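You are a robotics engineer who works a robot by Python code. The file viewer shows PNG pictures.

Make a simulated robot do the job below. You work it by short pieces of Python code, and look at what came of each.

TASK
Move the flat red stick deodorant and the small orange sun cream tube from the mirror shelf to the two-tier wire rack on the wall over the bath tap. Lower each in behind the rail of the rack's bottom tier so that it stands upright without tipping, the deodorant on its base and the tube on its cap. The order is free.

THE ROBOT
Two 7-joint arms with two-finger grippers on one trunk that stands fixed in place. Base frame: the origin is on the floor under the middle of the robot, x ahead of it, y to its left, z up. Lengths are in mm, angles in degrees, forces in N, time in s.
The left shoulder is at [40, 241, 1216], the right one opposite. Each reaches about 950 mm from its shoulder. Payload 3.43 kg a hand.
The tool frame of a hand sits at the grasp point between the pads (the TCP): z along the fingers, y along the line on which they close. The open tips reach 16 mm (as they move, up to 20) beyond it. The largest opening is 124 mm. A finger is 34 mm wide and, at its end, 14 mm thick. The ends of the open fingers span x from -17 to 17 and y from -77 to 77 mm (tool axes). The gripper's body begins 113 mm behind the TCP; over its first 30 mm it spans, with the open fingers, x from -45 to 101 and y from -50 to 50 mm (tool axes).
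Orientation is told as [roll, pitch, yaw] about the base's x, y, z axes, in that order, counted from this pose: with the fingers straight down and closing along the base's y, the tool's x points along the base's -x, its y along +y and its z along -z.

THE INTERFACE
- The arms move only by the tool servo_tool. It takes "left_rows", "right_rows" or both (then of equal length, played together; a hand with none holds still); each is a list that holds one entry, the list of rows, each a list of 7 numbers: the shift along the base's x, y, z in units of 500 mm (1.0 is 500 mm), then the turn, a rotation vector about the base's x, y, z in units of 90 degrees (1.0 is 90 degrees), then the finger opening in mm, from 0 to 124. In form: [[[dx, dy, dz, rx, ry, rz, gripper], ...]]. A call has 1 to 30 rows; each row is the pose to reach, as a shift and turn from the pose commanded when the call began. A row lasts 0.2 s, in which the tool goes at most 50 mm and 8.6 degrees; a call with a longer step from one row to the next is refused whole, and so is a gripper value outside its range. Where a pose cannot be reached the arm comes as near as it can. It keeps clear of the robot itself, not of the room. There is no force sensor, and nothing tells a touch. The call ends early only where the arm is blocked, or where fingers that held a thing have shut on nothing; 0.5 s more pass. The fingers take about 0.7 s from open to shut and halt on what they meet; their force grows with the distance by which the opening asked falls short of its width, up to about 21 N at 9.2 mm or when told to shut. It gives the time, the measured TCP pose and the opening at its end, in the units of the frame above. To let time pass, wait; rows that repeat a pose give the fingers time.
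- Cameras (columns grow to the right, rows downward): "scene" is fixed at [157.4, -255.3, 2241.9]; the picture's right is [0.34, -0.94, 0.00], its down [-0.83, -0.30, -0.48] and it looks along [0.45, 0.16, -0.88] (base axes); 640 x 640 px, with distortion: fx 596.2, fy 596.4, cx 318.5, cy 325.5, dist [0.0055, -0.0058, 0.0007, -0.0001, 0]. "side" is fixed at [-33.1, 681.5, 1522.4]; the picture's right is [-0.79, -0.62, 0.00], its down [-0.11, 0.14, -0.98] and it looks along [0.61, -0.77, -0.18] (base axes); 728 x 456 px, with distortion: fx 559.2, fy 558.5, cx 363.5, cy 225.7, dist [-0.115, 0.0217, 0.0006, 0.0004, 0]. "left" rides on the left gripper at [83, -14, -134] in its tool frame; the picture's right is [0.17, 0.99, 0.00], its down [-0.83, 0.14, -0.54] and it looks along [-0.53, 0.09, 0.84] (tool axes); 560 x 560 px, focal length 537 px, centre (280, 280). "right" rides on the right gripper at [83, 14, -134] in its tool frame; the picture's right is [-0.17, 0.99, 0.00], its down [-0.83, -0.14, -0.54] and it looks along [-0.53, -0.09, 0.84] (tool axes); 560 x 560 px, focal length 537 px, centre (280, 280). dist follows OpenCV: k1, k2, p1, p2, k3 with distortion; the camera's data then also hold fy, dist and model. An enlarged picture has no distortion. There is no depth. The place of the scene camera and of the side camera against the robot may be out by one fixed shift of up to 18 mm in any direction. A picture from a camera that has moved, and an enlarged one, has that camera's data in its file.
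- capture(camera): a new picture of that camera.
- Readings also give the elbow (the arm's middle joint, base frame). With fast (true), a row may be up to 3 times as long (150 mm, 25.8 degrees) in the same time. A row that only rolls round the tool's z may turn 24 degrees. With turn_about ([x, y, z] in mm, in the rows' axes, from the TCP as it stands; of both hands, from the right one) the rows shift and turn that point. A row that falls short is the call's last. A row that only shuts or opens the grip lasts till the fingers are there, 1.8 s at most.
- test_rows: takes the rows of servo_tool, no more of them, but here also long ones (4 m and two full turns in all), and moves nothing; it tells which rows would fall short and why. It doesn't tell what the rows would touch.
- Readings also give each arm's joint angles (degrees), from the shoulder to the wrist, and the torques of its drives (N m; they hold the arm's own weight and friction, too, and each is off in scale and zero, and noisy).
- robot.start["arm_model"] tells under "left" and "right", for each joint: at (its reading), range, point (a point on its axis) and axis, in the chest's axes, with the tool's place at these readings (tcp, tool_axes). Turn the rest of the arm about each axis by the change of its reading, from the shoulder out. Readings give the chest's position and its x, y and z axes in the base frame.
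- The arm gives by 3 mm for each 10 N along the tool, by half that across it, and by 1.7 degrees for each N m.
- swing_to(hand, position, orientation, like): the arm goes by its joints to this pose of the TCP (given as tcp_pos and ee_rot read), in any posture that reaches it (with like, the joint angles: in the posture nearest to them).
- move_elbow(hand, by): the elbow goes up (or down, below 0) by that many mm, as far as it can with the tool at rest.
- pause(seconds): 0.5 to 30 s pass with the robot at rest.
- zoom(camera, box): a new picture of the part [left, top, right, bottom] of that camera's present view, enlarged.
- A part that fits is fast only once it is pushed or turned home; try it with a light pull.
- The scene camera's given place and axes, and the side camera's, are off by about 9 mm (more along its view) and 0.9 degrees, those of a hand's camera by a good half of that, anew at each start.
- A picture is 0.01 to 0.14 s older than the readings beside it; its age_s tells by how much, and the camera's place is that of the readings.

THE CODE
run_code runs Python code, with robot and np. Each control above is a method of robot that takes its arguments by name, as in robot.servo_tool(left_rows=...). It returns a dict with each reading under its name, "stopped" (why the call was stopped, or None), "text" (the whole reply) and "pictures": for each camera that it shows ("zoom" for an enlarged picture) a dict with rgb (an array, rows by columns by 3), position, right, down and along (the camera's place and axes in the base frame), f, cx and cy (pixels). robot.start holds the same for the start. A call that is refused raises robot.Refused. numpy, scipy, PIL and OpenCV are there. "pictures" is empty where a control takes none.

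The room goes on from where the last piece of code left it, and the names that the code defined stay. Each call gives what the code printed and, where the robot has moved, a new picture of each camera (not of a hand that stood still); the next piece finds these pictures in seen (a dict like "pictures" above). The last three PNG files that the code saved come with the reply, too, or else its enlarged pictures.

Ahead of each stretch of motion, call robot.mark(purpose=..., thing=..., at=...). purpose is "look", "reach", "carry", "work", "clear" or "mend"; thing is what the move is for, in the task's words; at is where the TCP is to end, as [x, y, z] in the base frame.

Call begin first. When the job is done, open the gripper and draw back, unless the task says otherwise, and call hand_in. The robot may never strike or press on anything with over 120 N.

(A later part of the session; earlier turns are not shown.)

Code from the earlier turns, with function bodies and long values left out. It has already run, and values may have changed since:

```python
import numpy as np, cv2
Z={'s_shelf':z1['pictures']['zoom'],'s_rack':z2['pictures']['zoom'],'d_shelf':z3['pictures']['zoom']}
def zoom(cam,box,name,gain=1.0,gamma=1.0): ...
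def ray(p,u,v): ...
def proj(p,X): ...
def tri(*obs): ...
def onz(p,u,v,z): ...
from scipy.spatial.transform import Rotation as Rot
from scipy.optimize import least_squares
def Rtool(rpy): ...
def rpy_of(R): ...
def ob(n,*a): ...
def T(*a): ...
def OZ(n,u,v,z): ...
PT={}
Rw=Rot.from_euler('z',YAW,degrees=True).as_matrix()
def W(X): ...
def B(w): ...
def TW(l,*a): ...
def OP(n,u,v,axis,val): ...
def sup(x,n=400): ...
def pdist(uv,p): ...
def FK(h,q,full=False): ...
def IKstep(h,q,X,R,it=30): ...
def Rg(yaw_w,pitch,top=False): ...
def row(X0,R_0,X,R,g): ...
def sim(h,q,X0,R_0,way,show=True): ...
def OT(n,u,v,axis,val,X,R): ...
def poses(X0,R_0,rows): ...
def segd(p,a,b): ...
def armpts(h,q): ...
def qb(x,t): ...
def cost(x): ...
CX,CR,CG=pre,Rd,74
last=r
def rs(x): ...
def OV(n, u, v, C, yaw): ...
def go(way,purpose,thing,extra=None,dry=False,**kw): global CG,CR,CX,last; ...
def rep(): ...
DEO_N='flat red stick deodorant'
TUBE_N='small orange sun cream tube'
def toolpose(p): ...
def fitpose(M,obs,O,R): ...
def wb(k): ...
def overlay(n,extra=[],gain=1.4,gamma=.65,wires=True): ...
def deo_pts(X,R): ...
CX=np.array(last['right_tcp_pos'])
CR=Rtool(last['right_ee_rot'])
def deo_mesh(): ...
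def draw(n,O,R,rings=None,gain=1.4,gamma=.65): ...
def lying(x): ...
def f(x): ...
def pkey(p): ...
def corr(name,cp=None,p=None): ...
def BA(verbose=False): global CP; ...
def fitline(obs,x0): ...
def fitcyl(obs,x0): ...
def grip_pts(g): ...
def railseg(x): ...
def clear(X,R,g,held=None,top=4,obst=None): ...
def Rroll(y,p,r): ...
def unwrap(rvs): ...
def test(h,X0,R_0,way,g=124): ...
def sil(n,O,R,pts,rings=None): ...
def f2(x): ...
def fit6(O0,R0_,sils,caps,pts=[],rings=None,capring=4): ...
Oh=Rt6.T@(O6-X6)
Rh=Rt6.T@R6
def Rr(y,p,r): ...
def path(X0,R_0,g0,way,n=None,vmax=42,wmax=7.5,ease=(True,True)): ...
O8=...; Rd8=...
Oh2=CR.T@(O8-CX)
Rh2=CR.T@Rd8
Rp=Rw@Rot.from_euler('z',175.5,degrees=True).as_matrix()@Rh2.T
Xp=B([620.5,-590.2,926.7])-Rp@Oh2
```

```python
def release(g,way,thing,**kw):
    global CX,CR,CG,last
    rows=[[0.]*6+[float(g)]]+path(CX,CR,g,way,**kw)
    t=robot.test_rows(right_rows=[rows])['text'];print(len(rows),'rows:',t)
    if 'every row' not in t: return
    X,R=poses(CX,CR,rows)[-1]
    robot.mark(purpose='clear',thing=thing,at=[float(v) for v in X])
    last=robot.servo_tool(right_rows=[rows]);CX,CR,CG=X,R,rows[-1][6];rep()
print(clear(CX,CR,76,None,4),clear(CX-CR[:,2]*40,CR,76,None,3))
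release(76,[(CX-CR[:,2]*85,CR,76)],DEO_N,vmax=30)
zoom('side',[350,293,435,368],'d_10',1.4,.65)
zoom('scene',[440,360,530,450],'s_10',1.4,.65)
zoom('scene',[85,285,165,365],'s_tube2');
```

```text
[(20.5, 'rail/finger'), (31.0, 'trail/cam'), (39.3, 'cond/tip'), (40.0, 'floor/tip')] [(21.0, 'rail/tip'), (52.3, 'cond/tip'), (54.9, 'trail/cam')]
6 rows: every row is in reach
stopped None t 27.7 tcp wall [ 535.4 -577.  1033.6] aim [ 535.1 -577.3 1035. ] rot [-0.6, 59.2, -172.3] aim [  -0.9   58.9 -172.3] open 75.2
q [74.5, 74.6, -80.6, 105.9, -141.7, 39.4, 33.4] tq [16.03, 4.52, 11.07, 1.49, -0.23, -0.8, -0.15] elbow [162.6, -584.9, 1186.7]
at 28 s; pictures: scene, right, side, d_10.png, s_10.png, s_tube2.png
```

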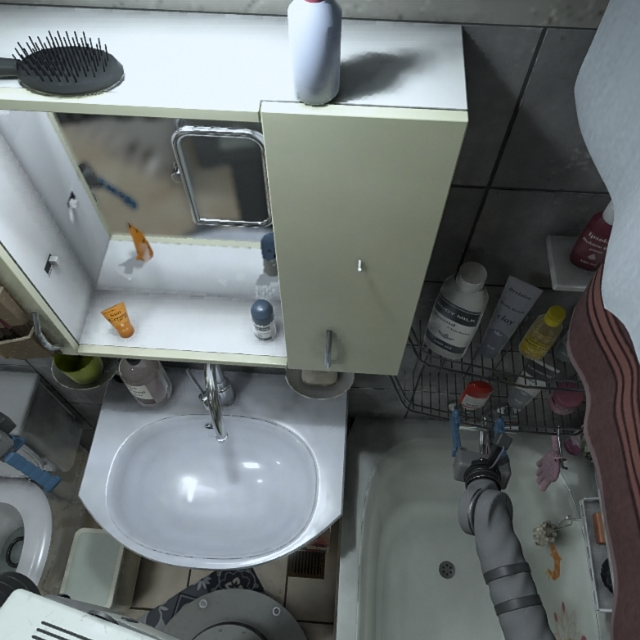

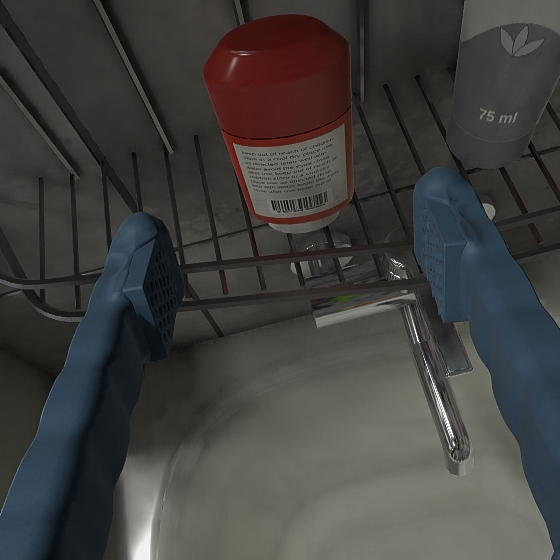

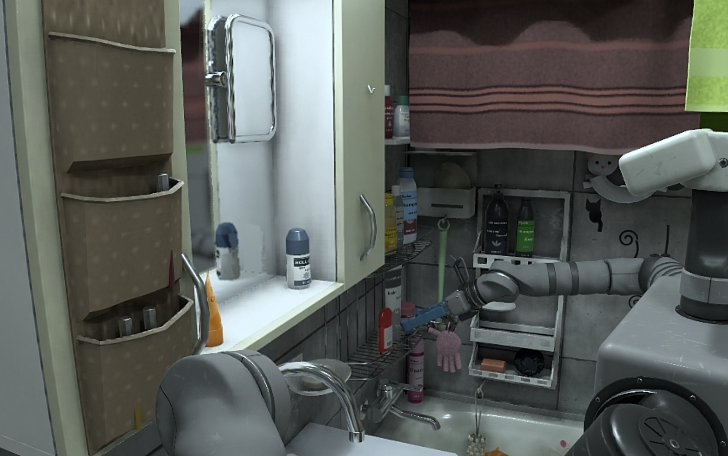

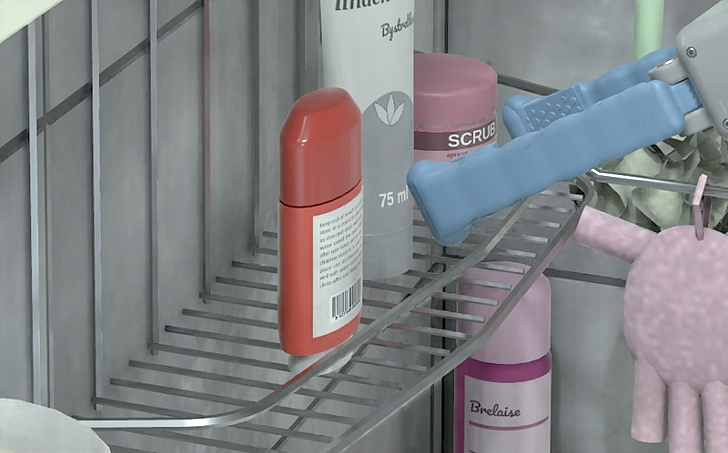

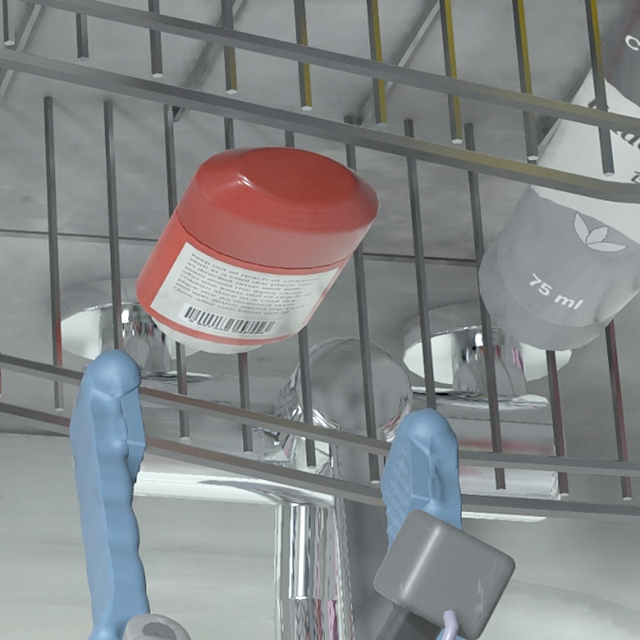

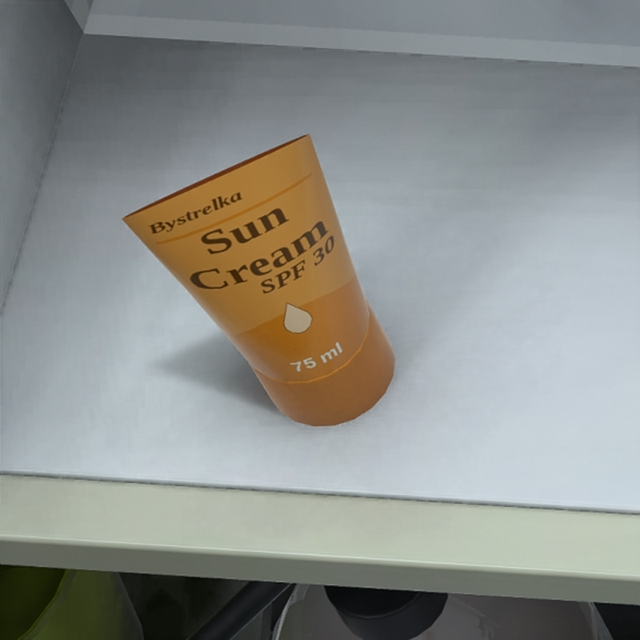

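```python
cr=TW('crimp R','s_tube2',308,134.5,'d_tube',315,31)
sh=TW('shelf inner corner','d_deo',655,333,'l_shelf',53,239,'s_deo',561,588);ZS=sh[2]
A_=OP('s_tube2',308,134.5,2,cr[2]);B_=OP('s_tube2',123,218,2,cr[2]);print(A_,B_,(A_+B_)/2,np.linalg.norm(A_-B_),np.degrees(np.arctan2(A_[0]-B_[0],B_[1]-A_[1])))
bp=np.array([OP('s_tube2',u,v,2,ZS) for u,v in [(285,416),(305,424),(330,425),(360,416),(385,393),(394,370)]]+[OP('d_tube',u,v,2,ZS) for u,v in [(300,387),(325,387),(355,382),(378,373)]])
s=least_squares(lambda x:np.linalg.norm(bp[:,:2]-x[:2],axis=1)-x[2],[595,127,17]);print(s.x.round(1),s.fun.round(1))
TC=(A_+B_)[:2]/2
for pit in (22,26,30):
    Rt_=Rr(35,pit,180);Gt=B([TC[0],TC[1],ZS+48])
    preT=Gt-Rt_[:,2]*85
    way=[(B([480,-520,1085]),Rr(-3,30,180)),(B([455,-330,1215]),Rr(10,pit+2,180)),(B([470,-80,1305]),Rr(27,pit,180)),(preT,Rt_),(Gt,Rt_),(B([530,70,1315]),Rr(33,pit,180)),(B([470,-80,1305]),Rr(25,pit,180)),(B([465,-300,1200]),Rr(12,pit,180)),(B([500,-470,1075]),Rr(0,pit,180)),(B([550,-505,1040]),Rr(-3,pit,180)),(B([635,-510,976]),Rr(-3,pit,180))]
    sim('right',last['right_joint angles'],CX,CR,way);print(test('right',CX,CR,way,60))
    print(clear(way[-1][0],way[-1][1],58,None,4),clear(way[-1][0]+[0,0,50],way[-1][1],44,None,3))
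```

```text
crimp R [ 556.8  269.1 1324.8] wall [ 608.8  108.4 1324.8] [0.1, 0.1]
shelf inner corner [ 594.3  -23.1 1235.2] wall [ 565.9 -183.1 1235.2] [0.8, 0.3, 1.0]
[ 609.   108.5 1324.8] [ 584.8  144.1 1324.8] [ 596.9  126.3 1324.8] 43.04648650006179 34.206896879776934
[596.  125.9  14.7] [ 0.4  0.  -0.2 -0.  -0.   0.   0.1 -0.3 -0.3  0.3]
[ 480. -520. 1085.] [  78.   83.  -79.  121. -140.   46.   32.] err 0.0 elbow [ 116. -601. 1206.] wrist [ 396. -417. 1208.]
[ 455. -330. 1215.] [  91.   72.  -70.  139. -140.   66.   35.] err 0.0 elbow [ 181. -581. 1230.] wrist [ 326. -292. 1315.]
[ 470.  -80. 1305.] [ 105.   34.  -69.  131. -143.   80.   42.] err 0.0 elbow [ 346. -424. 1308.] wrist [ 307. -104. 1397.]
[ 532.3   81.1 1315. ] [ 105.   10.  -73.  108. -146.   73.   40.] err 0.0 elbow [ 391. -273. 1320.] wrist [ 347.   46. 1407.]
[ 596.9  126.3 1283.2] [ 101.    1.  -76.   94. -148.   66.   38.] err 0.0 elbow [ 399. -217. 1293.] wrist [ 397.  107. 1375.]
[ 530.   70. 1315.] [ 106.   11.  -73.  110. -147.   75.   42.] err 0.0 elbow [ 389. -280. 1323.] wrist [ 341.   40. 1407.]
[ 470.  -80. 1305.] [ 106.   34.  -70.  131. -145.   82.   44.] err 0.0 elbow [ 346. -419. 1315.] wrist [ 302.  -98. 1397.]
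[ 465. -300. 1200.] [  89.   68.  -72.  140. -148.   65.   40.] err 0.0 elbow [ 203. -571. 1222.] wrist [ 328. -269. 1292.]
[ 500. -470. 1075.] [  71.   79.  -78.  125. -162.   40.   51.] err 0.0 elbow [ 136. -595. 1190.] wrist [ 390. -379. 1167.]
[ 550. -505. 1040.] [  64.   72.  -73.  113. -164.   38.   51.] err 0.0 elbow [ 173. -580. 1161.] wrist [ 445. -387. 1132.]
[ 635. -510.  976.] [  57.   56.  -68.   93. -164.   31.   45.] err 0.0 elbow [ 237. -530. 1103.] wrist [ 528. -369. 1068.]
every row is in reach
[(8.5, 'rail/finger'), (16.8, 'railS/finger'), (26.2, 'floor/tip'), (38.7, 'bar/tip')] [(28.1, 'trail/cam'), (41.3, 'bar/tip'), (41.9, 'wall/tip')]
[ 480. -520. 1085.] [  78.   83.  -79.  121. -140.   46.   32.] err 0.0 elbow [ 116. -601. 1206.] wrist [ 396. -417. 1208.]
[ 455. -330. 1215.] [  94.   70.  -70.  137. -136.   70.   31.] err 0.0 elbow [ 190. -576. 1236.] wrist [ 332. -288. 1330.]
[ 470.  -80. 1305.] [ 106.   33.  -69.  128. -138.   82.   39.] err 0.0 elbow [ 346. -418. 1318.] wrist [ 312.  -99. 1412.]
[ 534.3   82.5 1320.5] [ 107.    8.  -72.  104. -140.   75.   36.] err 0.0 elbow [ 388. -265. 1333.] wrist [ 353.   54. 1428.]
[ 596.9  126.3 1283.2] [ 103.   -0.  -76.   91. -142.   68.   33.] err 0.0 elbow [ 395. -210. 1304.] wrist [ 401.  113. 1391.]
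[ 530.   70. 1315.] [ 107.   10.  -73.  107. -142.   77.   38.] err 0.0 elbow [ 386. -275. 1334.] wrist [ 346.   45. 1422.]
[ 470.  -80. 1305.] [ 108.   33.  -70.  128. -140.   84.   41.] err 0.0 elbow [ 346. -414. 1325.] wrist [ 307.  -93. 1412.]
[ 465. -300. 1200.] [  91.   67.  -72.  138. -143.   69.   36.] err 0.0 elbow [ 211. -566. 1229.] wrist [ 334. -265. 1307.]
[ 500. -470. 1075.] [  74.   78.  -78.  124. -153.   44.   43.] err 0.0 elbow [ 142. -594. 1193.] wrist [ 397. -377. 1182.]
[ 550. -505. 1040.] [  71.   71.  -79.  112. -156.   40.   45.] err 0.0 elbow [ 180. -579. 1175.] wrist [ 451. -386. 1147.]
[ 635. -510.  976.] [  68.   57.  -80.   93. -158.   32.   46.] err 0.0 elbow [ 249. -533. 1137.] wrist [ 535. -368. 1083.]
every row is in reach
[(10.9, 'rail/finger'), (18.1, 'railS/finger'), (25.7, 'floor/tip'), (38.4, 'bar/tip')] [(17.5, 'trail/cam'), (37.4, 'trail2/cam'), (41.1, 'bar/tip')]
[ 480. -520. 1085.] [  78.   83.  -79.  121. -140.   46.   32.] err 0.0 elbow [ 116. -601. 1206.] wrist [ 396. -417. 1208.]
[ 455. -330. 1215.] [  96.   68.  -70.  134. -132.   75.   27.] err 0.0 elbow [ 201. -571. 1243.] wrist [ 340. -285. 1345.]
[ 470.  -80. 1305.] [ 108.   32.  -69.  125. -134.   84.   35.] err 0.0 elbow [ 346. -411. 1327.] wrist [ 318.  -94. 1428.]
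[ 536.6   84.1 1325.7] [ 109.    7.  -72.  100. -134.   77.   31.] err 0.0 elbow [ 384. -255. 1346.] wrist [ 360.   62. 1448.]
[ 596.9  126.3 1283.2] [ 104.   -1.  -75.   88. -137.   71.   29.] err 0.0 elbow [ 392. -202. 1315.] wrist [ 406.  119. 1406.]
[ 530.   70. 1315.] [ 109.    9.  -73.  104. -137.   79.   34.] err 0.0 elbow [ 383. -268. 1344.] wrist [ 351.   51. 1438.]
[ 470.  -80. 1305.] [ 109.   31.  -70.  125. -135.   86.   37.] err 0.0 elbow [ 346. -407. 1334.] wrist [ 313.  -88. 1428.]
[ 465. -300. 1200.] [  94.   65.  -72.  136. -138.   73.   32.] err 0.0 elbow [ 220. -561. 1237.] wrist [ 341. -262. 1323.]
[ 500. -470. 1075.] [  77.   77.  -78.  123. -147.   49.   36.] err 0.0 elbow [ 150. -591. 1196.] wrist [ 404. -375. 1198.]
[ 550. -505. 1040.] [  74.   71.  -79.  111. -149.   44.   37.] err 0.0 elbow [ 186. -576. 1180.] wrist [ 459. -384. 1163.]
[ 635. -510.  976.] [  70.   57.  -81.   92. -150.   36.   38.] err 0.0 elbow [ 255. -531. 1144.] wrist [ 542. -366. 1099.]
every row is in reach
[(12.7, 'rail/finger'), (19.5, 'railS/finger'), (25.3, 'floor/tip'), (27.7, 'trail/cam')] [(7.1, 'trail/cam'), (25.1, 'trail2/cam'), (40.9, 'bar/tip')]
at 28 s; pictures: scene, side
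```

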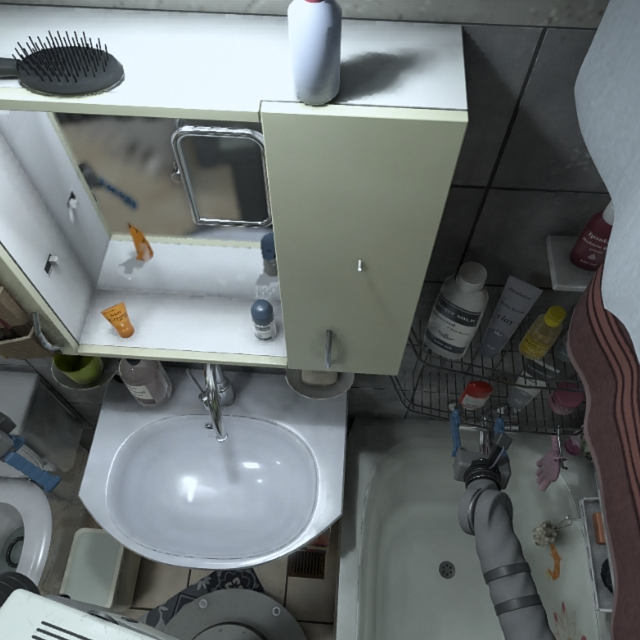

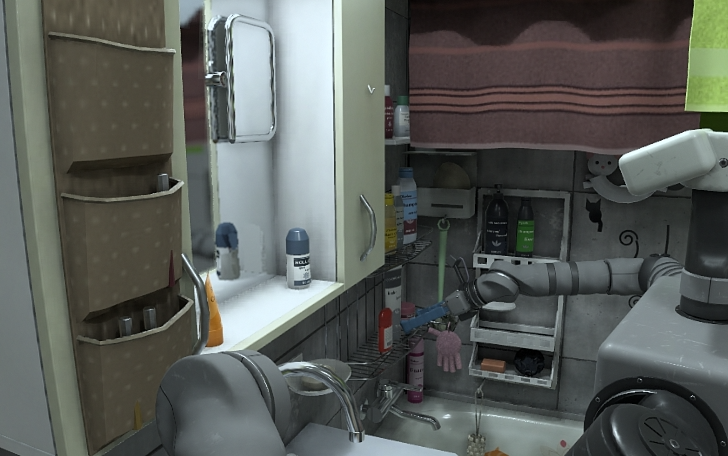

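```python
pit=27;TC=np.array([596.5,126.1]);Rt_=Rr(34.2,pit,180);Gt=B([TC[0],TC[1],ZS+50]);preT=Gt-Rt_[:,2]*62
way=[(B([482,-515,1090]),Rr(-2,30,180),76),(B([455,-330,1215]),Rr(10,29,180),76),(B([470,-80,1305]),Rr(27,pit,180),76),(B([515,55,1320]),Rr(33,pit,180),76),(preT,Rt_,76)]
rows=path(CX,CR,CG,way,vmax=45)
HND=[('handle',np.array([515,-262,1250.]),np.array([515,-262,1380.]),8)]
print([clear(X,R,76,None,1,HND)[0] for X,R in poses(CX,CR,rows)])
go(way,'reach',TUBE_N,vmax=45)
zoom('right',[130,0,450,320],'r_11')
zoom('side',[170,240,330,365],'d_11')
zoom('scene',[85,285,195,395],'s_11');
```

```text
[(66.5, 'rail/tip'), (92.0, 'rail/tip'), (105.0, 'trail/tip'), (99.0, 'trail/tip'), (94.0, 'cab/tip'), (81.6, 'cab/tip'), (74.7, 'cab/tip'), (59.3, 'handle/tip'), (42.2, 'handle/tip'), (39.4, 'handle/tip'), (13.3, 'handle/tip'), (30.9, 'handle/finger'), (44.9, 'cab/tip'), (59.3, 'cab/tip'), (90.2, 'cab/finger'), (123.7, 'cab/finger'), (152.6, 'cab/body'), (136.4, 'wall/tip'), (115.8, 'wall/tip'), (104.6, 'wall/tip')]
20 rows: every row is in reach
stopped None t 32.2 tcp wall [ 553.    95.7 1313.1] aim [ 550.8   95.  1313.3] rot [0.6, 62.9, -129.7] aim [   0.    63.  -130.1] open 75.2
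q [108.1, 5.5, -74.5, 99.5, -138.9, 73.8, 35.5] tq [20.14, 2.32, 10.1, -1.79, -0.71, -0.78, -0.08] elbow [386.3, -246.4, 1338.0]
at 32 s; pictures: scene, right, side, r_11.png, d_11.png, s_11.png
```

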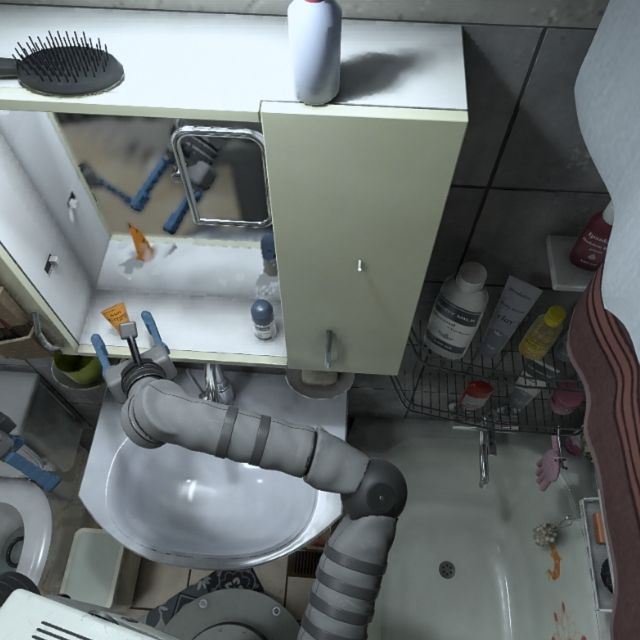

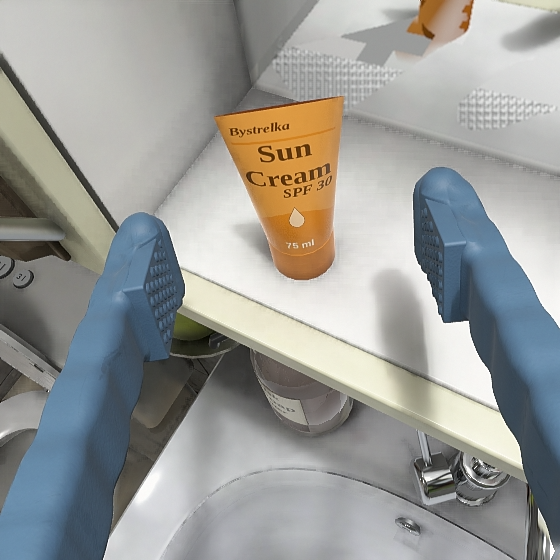

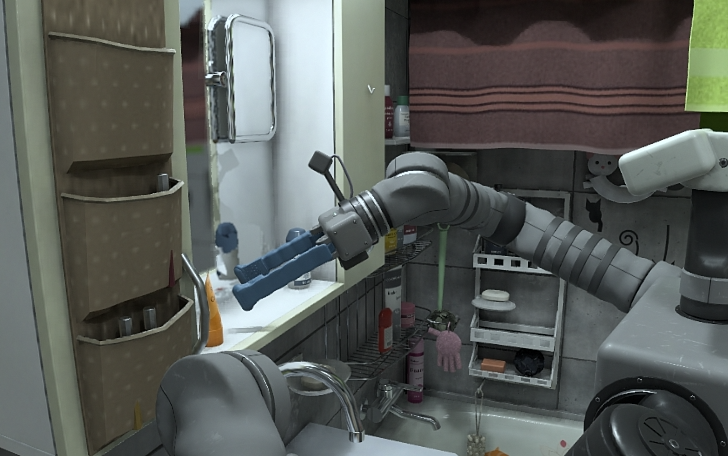

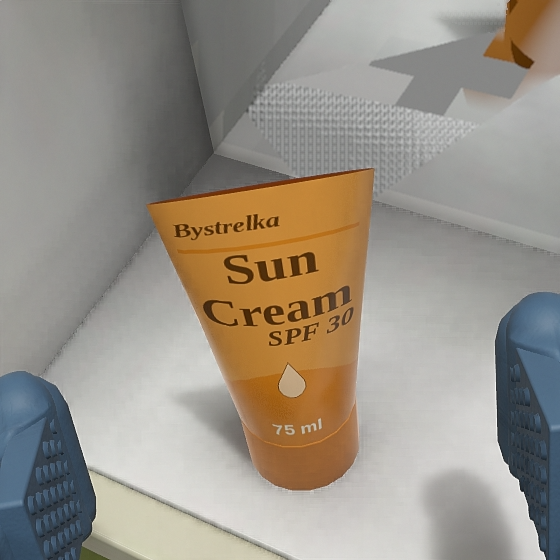

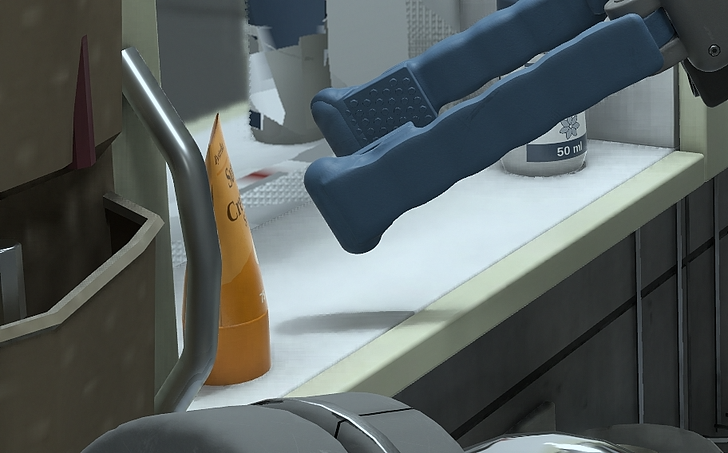

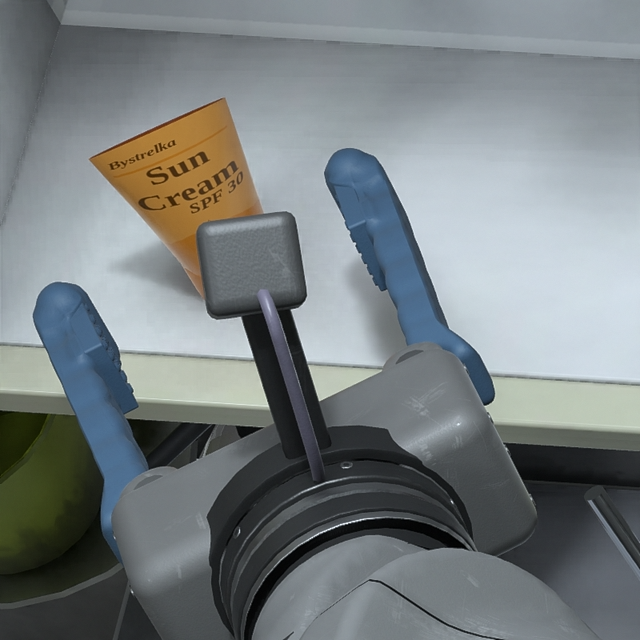

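```python
ob('crR','s_tube2',308,134.5,'d_tube',315,31,'r_11',374,168);ob('crL','s_tube2',123,218,'r_11',147,204);ob('tdrop','s_tube2',288,302,'r_11',288,361)
BA(True)
for n in ['crR','crL','tdrop','wr4','wr5','wr8']: print(n,W(PT[n]))
c=W((PT['crR']+PT['crL'])/2);d=W(PT['crL']-PT['crR']);yt=np.degrees(np.arctan2(-d[0],d[1]));print(c,yt)
print([OV('r_11',u,v,c,yt) for u,v in [(147,204),(374,168),(185,285),(366,260),(212,350),(360,335),(232,395),(357,385),(243,428),(356,402),(253,460),(358,450)]])
bp=np.array([OP('r_11',u,v,2,ZS) for u,v in [(257,470),(275,485),(300,490),(325,486),(345,473),(357,455)]])
s=least_squares(lambda x:np.linalg.norm(bp[:,:2]-x[:2],axis=1)-x[2],[595,127,17]);print(s.x.round(1),s.fun.round(1))
X11,R11=toolpose(Z['r_11']);print(W(X11),'in tool',R11.T@(B([c[0],c[1],ZS+50])-X11))
print('pads',[OT('r_11',u,v,0,10,X11,R11) for u,v in [(22,418),(545,338)]])
print('handle',OP('d_5',190,60,1,-262),OP('d_rack2',297,45,1,-262))
```

```text
('leaf', 'r_rackR') [ 1.4 -0.2]
   ('tB', 'r_padB') [-3.3  2.2]
[[-6.79 -2.26 12.12  0.18 -0.28 -0.26]
 [-8.    7.87 -1.93 -0.25 -0.08  0.25]
 [-1.12 -1.09 -1.5  -0.    0.35 -0.06]
 [-4.91  3.16  0.69 -0.13  0.3  -0.24]]
[[ 0.27  0.31 -0.02 -0.03  0.12  0.03]
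 [-0.18 -0.17 -0.13 -0.    0.06 -0.01]
 [ 0.21 -1.2  -0.08  0.07  0.01  0.03]
 [-0.28 -0.23 -0.08  0.01 -0.01 -0.01]
 [-0.92  0.25 -1.93  0.03 -0.02 -0.02]
 [ 0.5   1.17 -1.2   0.08  0.14 -0.11]
 [ 0.78 -1.2   0.84 -0.14 -0.11 -0.04]
 [ 0.66 -0.87  0.47  0.03  0.05  0.07]]
crR [ 609.   107.9 1324.4]
crL [ 585.4  144.  1323.9]
tdrop [ 585.3  117.6 1289.4]
wr4 [ 698.1 -500.3  925.6]
wr5 [ 697.4 -519.8  925.7]
wr8 [ 697.8 -580.   925.8]
[ 597.2  125.9 1324.2] 33.17423521668439
[array([  21.6, 1324. ]), array([ -21.5, 1324.5]), array([  19.1, 1300.9]), array([ -19.1, 1300.7]), array([  17.5, 1278.5]), array([ -16.7, 1276.7]), array([  15.8, 1260.2]), array([ -15. , 1257.6]), array([  15.4, 1245.3]), array([ -14.4, 1250.5]), array([  15.1, 1229.1]), array([ -13.8, 1227.6])]
[596.9 126.2  15. ] [-0.   0.1 -0.1  0.1  0.  -0. ]
[ 551.6   95.9 1313.6] in tool [-0.39520849  0.70009888 61.51852893]
pads [array([ 10. , -45.4,  10.9]), array([10. , 45.8, 12. ])]
handle [ 524.6 -262.  1304.9] [ 524.9 -262.  1311. ]
at 32 s; pictures: none, as the robot has not moved
```

```python
TC=np.array([597.1,126.0]);Rt_=Rr(33.5,pit,180);Gt=B([TC[0],TC[1],ZS+49])
go([(Gt,Rt_,66)],'reach',TUBE_N,extra=[20],vmax=22)
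zoom('right',[130,40,470,380],'r_12')
zoom('side',[170,255,310,365],'d_12')
zoom('scene',[85,285,175,375],'s_12');
```

```text
6 rows: every row is in reach
stopped None t 34.4 tcp wall [ 598.   124.8 1285.5] aim [ 597.1  126.  1284.2] rot [-0.2, 62.8, -131.0] aim [   0.    63.  -130.8] open 31.7
q [104.7, -0.5, -76.7, 90.1, -141.0, 69.1, 34.4] tq [21.67, 1.99, 10.29, -1.36, -0.58, -0.65, -0.12] elbow [389.4, -208.4, 1314.6]
at 34 s; pictures: scene, right, side, r_12.png, d_12.png, s_12.png
```

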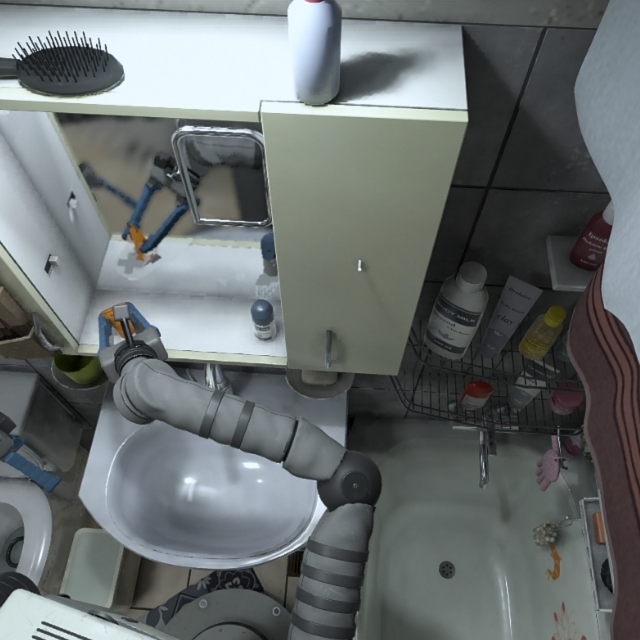

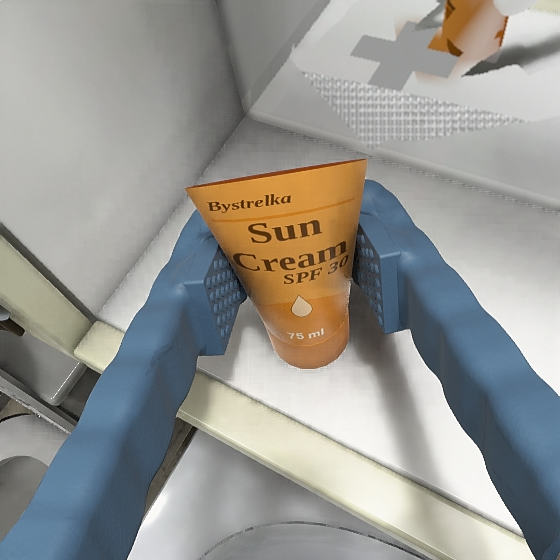

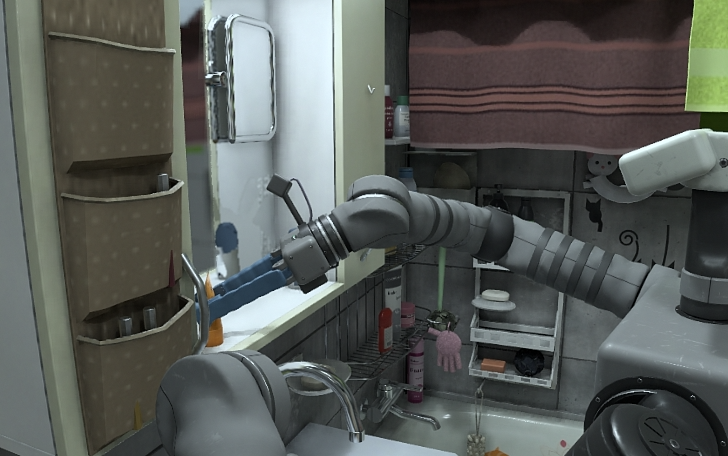

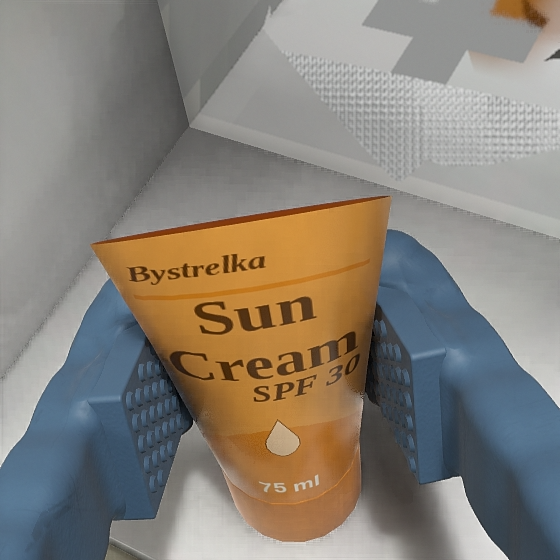

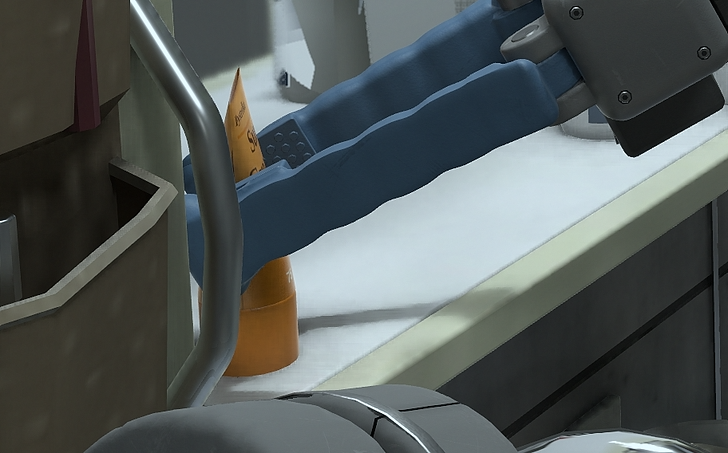

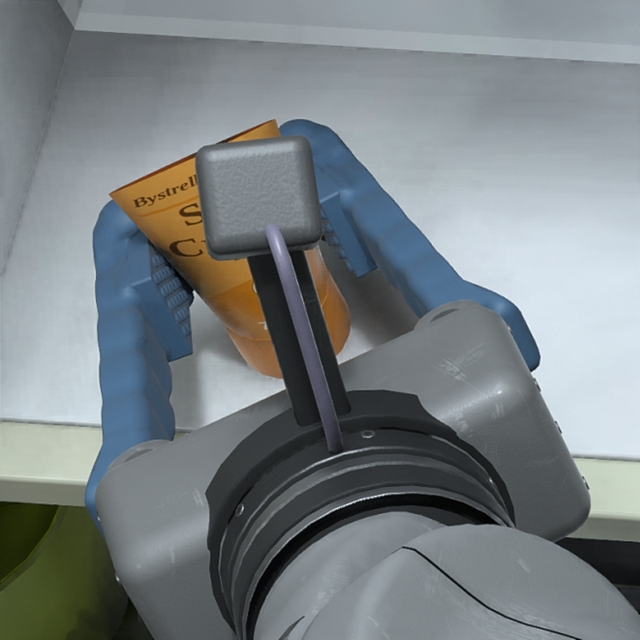

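```python
Rtu0=Rw@Rot.from_euler('z',33.2,degrees=True).as_matrix();Otu0=B([597.1,126,ZS])
TM={n:Rtu0.T@(PT[n]-Otu0) for n in ['crR','crL','tdrop']};print(TM)
t=np.linspace(0,2*np.pi,48)
TR=[np.stack([hx*np.cos(t),hy*np.sin(t),0*t+z],1) for z,hx,hy in [(0,14.9,14.9),(20,14.9,14.9),(89,.6,21.5)]]
Ot,Rtu=fit6(Otu0,Rtu0,[('r_12',[(300,543),(262,535),(338,530),(361,490),(232,497)]),('d_12',[(297,300),(298,355),(250,376)])],[],[(TM['crR'],'r_12',390,196),(TM['crL'],'r_12',91,244),(TM['tdrop'],'r_12',278,418),(TM['crR'],'d_12',239,65),(TM['crL'],'s_12',110,194),(TM['crR'],'s_12',275,120)],rings=TR)
print(W(Ot),(Rw.T@Rtu[:,2]).round(3))
X12,R12=toolpose(Z['r_12']);Oh=R12.T@(Ot-X12);Rh=R12.T@Rtu;print(Oh.round(1),Rh.round(3))
held=np.concatenate(TR)@Rh.T+Oh
Rp=Rr(-5,pit,180);Xp=B([631,-510,941])-Rp@Oh;print(W(Xp))
way=[(B([590,121,1307]),Rt_,20),(B([525,60,1320]),Rr(32,pit,180),20),(B([460,-90,1295]),Rr(23,pit,180),20),(B([450,-290,1190]),Rr(11,pit,180),20),(B([485,-445,1085]),Rr(1,pit,180),20),(B([545,-500,1041]),Rp,20),(B([605,-508,1036]),Rp,20),(B([627,-510,1020]),Rp,20),(Xp,Rp,20)]
def path2(way,speeds_end,vmax=42):
    dense=np.array([[0.]*6+[CG]]+path(CX,CR,CG,way,n=400,ease=(False,False)))
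    c=np.r_[0,np.cumsum(np.linalg.norm(np.diff(dense[:,:3],axis=0),axis=1))*500]
    head=[13,27];rest=c[-1]-sum(head)-sum(speeds_end);n=int(np.ceil(rest/vmax))
    u=np.cumsum(head+[rest/n]*n+speeds_end)
    return [[float(np.interp(x,c,dense[:,k])) for k in range(7)] for x in u]
rows=path2(way,[38,33,28,23,18,13,7],45)
DEOB=[('deo',np.array([620.5,-575.5,930]),np.array([620.5,-575.5,1035]),13.5)]
for X,R in poses(CX,CR,rows): print(W(X),clear(X,R,32,held,2,HND+DEOB))
print(len(rows),robot.test_rows(right_rows=[rows])['text'])
print(clear(Xp-[0,0,14],Rp,56,held,6,DEOB))
```

```text
{'crR': array([ 8.11960770e-02, -2.16745622e+01,  8.92230844e+01]), 'crL': array([8.13367962e-02, 2.14201128e+01, 8.87455021e+01]), 'tdrop': array([-14.48486675,  -0.55073715,  54.15092171])}
shift [ 1.3 -0.9 -0.4 -0.4  0.1  0.1] max res 1.4
[ 598.1  124.7 1234.8] [0.004 0.006 1.   ]
[-45.    0.5  23.8] [[ 0.448 -0.003  0.894]
 [ 0.005 -1.    -0.005]
 [ 0.894  0.007 -0.448]]
[ 630.3 -509.4  991.9]
[ 594.4  124.3 1296.8] [(73.5, 'wall/tip'), (90.7, 'wall/held')]
[ 578.7  112.3 1312.2] [(89.2, 'wall/tip'), (106.4, 'wall/held')]
[ 545.5   83.3 1318.7] [(122.6, 'wall/tip'), (139.7, 'wall/held')]
[ 517.5   48.8 1319.7] [(150.8, 'wall/tip'), (163.5, 'cab/body')]
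[ 494.8   10.6 1315.8] [(150.1, 'cab/body'), (173.9, 'wall/tip')]
[ 476.   -29.3 1308.8] [(134.4, 'cab/finger'), (148.3, 'cab/held')]
[ 463.   -70.9 1299.6] [(106.9, 'cab/finger'), (119.5, 'cab/held')]
[ 457.9 -113.6 1287.9] [(78.7, 'cab/tip'), (95.1, 'cab/held')]
[ 454.8 -154.5 1270.4] [(64.5, 'cab/tip'), (81.6, 'cab/held')]
[ 452.5 -193.7 1249.2] [(49.9, 'handle/tip'), (65.1, 'handle/held')]
[ 451.  -231.8 1226.1] [(33.9, 'handle/tip'), (50.2, 'handle/held')]
[ 450.1 -269.6 1202.4] [(53.1, 'handle/tip'), (55.8, 'handle/held')]
[ 450.5 -307.7 1179.2] [(70.1, 'handle/held'), (72.9, 'handle/tip')]
[ 454.9 -345.1 1155.3] [(85.0, 'cab/tip'), (91.0, 'cab/held')]
[ 462.7 -381.5 1130.7] [(93.4, 'cab/held'), (97.3, 'cab/tip')]
[ 473.6 -416.8 1105.7] [(101.3, 'cab/held'), (112.8, 'cab/tip')]
[ 488.  -450.8 1080.6] [(111.7, 'rail/held'), (113.3, 'railS/held')]
[ 511.6 -480.1 1056.9] [(74.9, 'rail/held'), (85.3, 'railS/held')]
[ 540.8 -498.7 1041.9] [(40.0, 'rail/held'), (64.1, 'railS/held')]
[ 573.  -504.7 1038.8] [(19.5, 'rail/held'), (37.2, 'deo/tip')]
[ 600.7 -507.6 1036.7] [(17.4, 'rail/held'), (23.4, 'deo/finger')]
[ 621.4 -509.6 1027.6] [(17.3, 'rail/held'), (19.0, 'deo/finger')]
[ 628.8 -510.  1011.8] [(18.3, 'deo/finger'), (21.6, 'rail/held')]
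[ 630.1 -509.7  998.8] [(18.6, 'deo/finger'), (19.4, 'floor/held')]
[ 630.3 -509.4  991.9] [(12.4, 'floor/held'), (18.9, 'deo/finger')]
25 every row is in reach
[(-1.6, 'floor/held'), (8.7, 'deo/finger'), (11.1, 'rail/finger'), (18.2, 'railS/finger'), (24.5, 'lrail/held'), (27.5, 'floor/tip')]
at 34 s; pictures: scene, side
```

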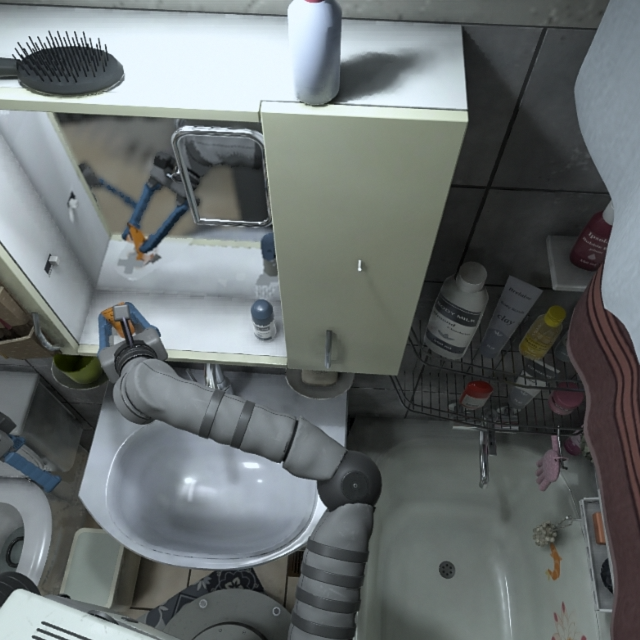

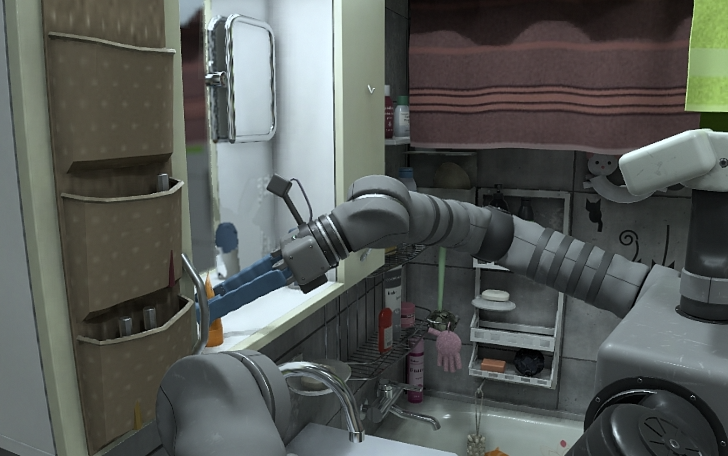

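```python
Rp=Rw@Rot.from_euler('z',-5,degrees=True).as_matrix()@Rh.T;Xp=B([638,-490,941])-Rp@Oh;print(W(Xp))
way=[(B([590,121,1307]),Rt_,20),(B([525,60,1320]),Rr(32,pit,180),20),(B([460,-90,1295]),Rr(23,pit,180),20),(B([450,-280,1190]),Rr(12,pit,180),20),(B([488,-428,1088]),Rr(2,pit,180),20),(B([548,-480,1044]),Rr(-4,pit,180),20),(B([608,-488,1039]),Rp,20),(B([632,-490,1021]),Rp,20),(Xp,Rp,20)]
rows=path2(way,[38,33,28,23,18,13,7],45)
for X,R in poses(CX,CR,rows)[8:]: print(W(X),clear(X,R,32,held,3,HND+DEOB))
print(len(rows),robot.test_rows(right_rows=[rows])['text'])
print(clear(Xp-[0,0,14],Rp,58,held,6,DEOB))
sim('right',last['right_joint angles'],CX,CR,[(X,R) for X,R,g in way]+[(Xp-[0,0,14],Rp)]);
```

```text
[ 636.9 -489.7  991.8]
[ 455.1 -148.8 1271.8] [(65.4, 'cab/tip'), (83.2, 'cab/held'), (86.7, 'handle/finger')]
[ 452.7 -186.9 1250.2] [(55.4, 'handle/tip'), (66.2, 'cab/tip'), (69.6, 'handle/held')]
[ 451.  -223.7 1226.6] [(36.1, 'handle/tip'), (51.8, 'handle/held'), (68.5, 'cab/tip')]
[ 450.1 -260.3 1202.5] [(49.6, 'handle/tip'), (53.8, 'handle/held'), (70.4, 'cab/tip')]
[ 450.6 -297.3 1179.2] [(67.7, 'handle/held'), (71.4, 'handle/tip'), (76.1, 'cab/tip')]
[ 455.6 -333.8 1155.4] [(84.0, 'cab/tip'), (89.3, 'handle/held'), (89.9, 'cab/held')]
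[ 464.5 -369.2 1131.2] [(90.8, 'cab/held'), (94.9, 'cab/tip'), (120.5, 'handle/held')]
[ 476.7 -403.3 1106.7] [(97.7, 'cab/held'), (110.6, 'cab/tip'), (113.5, 'trail/tip')]
[ 492.5 -435.7 1081.8] [(110.4, 'cab/held'), (110.9, 'rail/held'), (110.9, 'trail/held')]
[ 517.2 -463.  1058.3] [(73.6, 'rail/held'), (77.7, 'railS/held'), (94.7, 'rail/tip')]
[ 547.6 -479.9 1044.1] [(38.7, 'rail/held'), (50.4, 'railS/held'), (64.1, 'rail/tip')]
[ 580.  -485.2 1041.6] [(22.2, 'rail/held'), (33.1, 'railS/held'), (51.2, 'deo/tip')]
[ 607.7 -488.  1039. ] [(19.8, 'rail/held'), (30.3, 'railS/held'), (41.4, 'deo/finger')]
[ 627.3 -489.7 1027.8] [(19.7, 'rail/held'), (27.7, 'trail/cam'), (32.8, 'railS/held')]
[ 634.7 -490.  1011.7] [(24.1, 'trail/cam'), (24.3, 'rail/held'), (32.3, 'floor/held')]
[ 636.6 -489.8  998.8] [(19.5, 'floor/held'), (25.9, 'rail/held'), (29.0, 'trail/cam')]
[ 636.9 -489.7  991.8] [(12.5, 'floor/held'), (25.4, 'rail/finger'), (26.0, 'railS/finger')]
25 every row is in reach
[(-1.5, 'floor/held'), (11.2, 'railS/finger'), (12.6, 'rail/finger'), (27.3, 'floor/tip'), (28.0, 'lrail/held'), (28.1, 'deo/finger')]
[ 590.  121. 1307.] [ 107.    0.  -75.   90. -139.   71.   33.] err 0.0 elbow [ 388. -211. 1329.] wrist [ 393.  111. 1418.]
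[ 525.   60. 1320.] [ 110.   11.  -74.  107. -139.   78.   38.] err 0.0 elbow [ 381. -283. 1347.] wrist [ 342.   38. 1431.]
[ 460.  -90. 1295.] [ 110.   34.  -72.  131. -140.   85.   43.] err 0.0 elbow [ 338. -422. 1332.] wrist [ 297.  -99. 1406.]
[ 450. -280. 1190.] [  94.   66.  -76.  142. -146.   72.   40.] err 0.0 elbow [ 218. -562. 1237.] wrist [ 316. -249. 1301.]
[ 488. -428. 1088.] [  79.   77.  -81.  130. -154.   50.   44.] err 0.0 elbow [ 150. -592. 1200.] wrist [ 378. -346. 1199.]
[ 548. -480. 1044.] [  75.   70.  -83.  116. -160.   47.   48.] err 0.0 elbow [ 190. -575. 1180.] wrist [ 444. -358. 1155.]
[ 608. -488. 1039.] [  76.   62.  -83.  104. -158.   44.   46.] err 0.0 elbow [ 236. -549. 1172.] wrist [ 502. -348. 1149.]
[ 632. -490. 1021.] [  75.   58.  -83.   99. -158.   41.   47.] err 0.0 elbow [ 254. -535. 1162.] wrist [ 526. -343. 1131.]
[ 636.9 -489.7  991.8] [  71.   56.  -82.   96. -162.   39.   50.] err 0.0 elbow [ 258. -529. 1147.] wrist [ 531. -342. 1102.]
[ 636.9 -489.7  977.8] [  70.   56.  -82.   95. -164.   38.   51.] err 0.0 elbow [ 258. -527. 1140.] wrist [ 531. -342. 1088.]
at 34 s; pictures: scene, side
```

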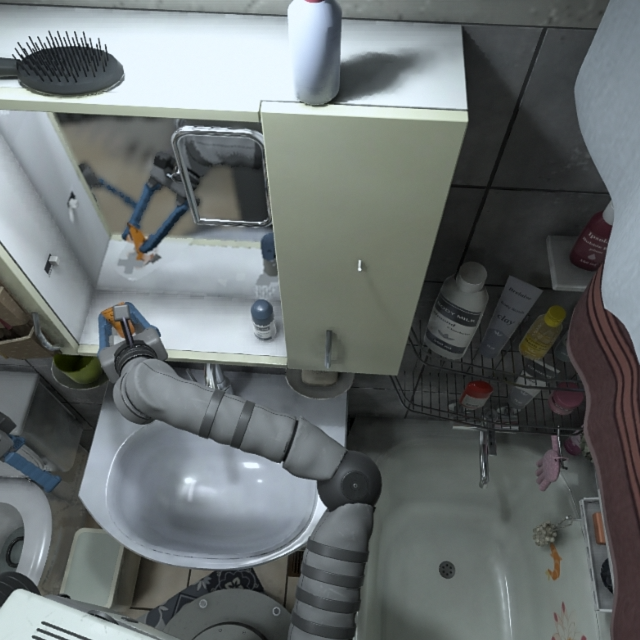

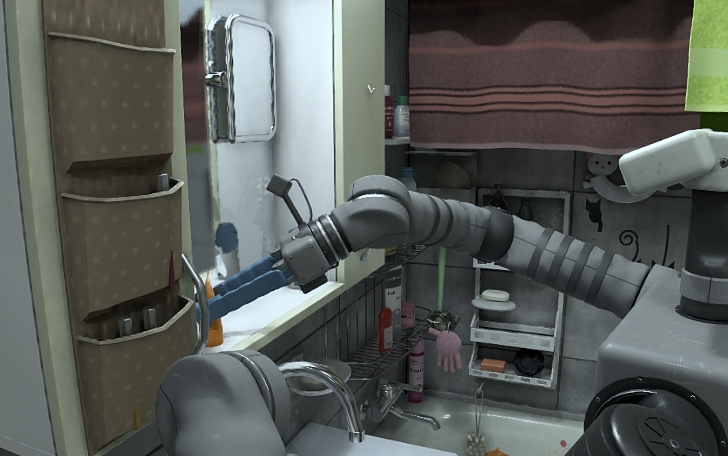

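```python
Rp=Rw@Rot.from_euler('z',1,degrees=True).as_matrix()@Rh.T;Xp=B([638,-490,941])-Rp@Oh
way=[(B([590,121,1307]),Rt_,20),(B([525,60,1320]),Rr(32,pit,180),20),(B([460,-90,1295]),Rr(24,pit,180),20),(B([453,-280,1190]),Rr(14,pit,180),20),(B([488,-428,1088]),Rr(6,pit,180),20),(B([548,-480,1044]),Rr(2,pit,180),20),(B([608,-488,1039]),Rp,20),(B([632,-490,1021]),Rp,20),(Xp,Rp,20)]
rows=path2(way,[38,33,28,23,18,13,7],45)
cl=min(clear(X,R,32,held,1,HND+DEOB)[0] for X,R in poses(CX,CR,rows));t=robot.test_rows(right_rows=[rows])['text'];print(cl,t,set(r[6] for r in rows))
if cl[0]>10 and 'every row' in t:
    robot.mark(purpose='carry',thing=TUBE_N,at=[float(v) for v in Xp])
    last=robot.servo_tool(right_rows=[rows]);CX,CR=Xp,Rp;rep()
    zoom('right',[130,40,470,380],'r_13');overlay('r_13')
    zoom('right',[60,60,540,540],'r_13w');overlay('r_13w')
    zoom('side',[335,300,425,385],'d_13',1.4,.65)
```

```text
(12.5, 'floor/held') every row is in reach {20.0}
stopped None t 39.9 tcp wall [ 637.4 -490.7  989.4] aim [ 636.9 -489.8  991.8] rot [-0.3, 63.4, -163.4] aim [  -0.7   63.4 -163.6] open 31.7
q [71.3, 57.4, -82.1, 93.7, -149.7, 30.8, 39.4] tq [21.17, 3.25, 11.66, 1.99, -0.27, -0.88, -0.13] elbow [252.5, -530.3, 1150.1]
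at 40 s; pictures: scene, right, side, r_13.png, r_13w.png, d_13.png
```

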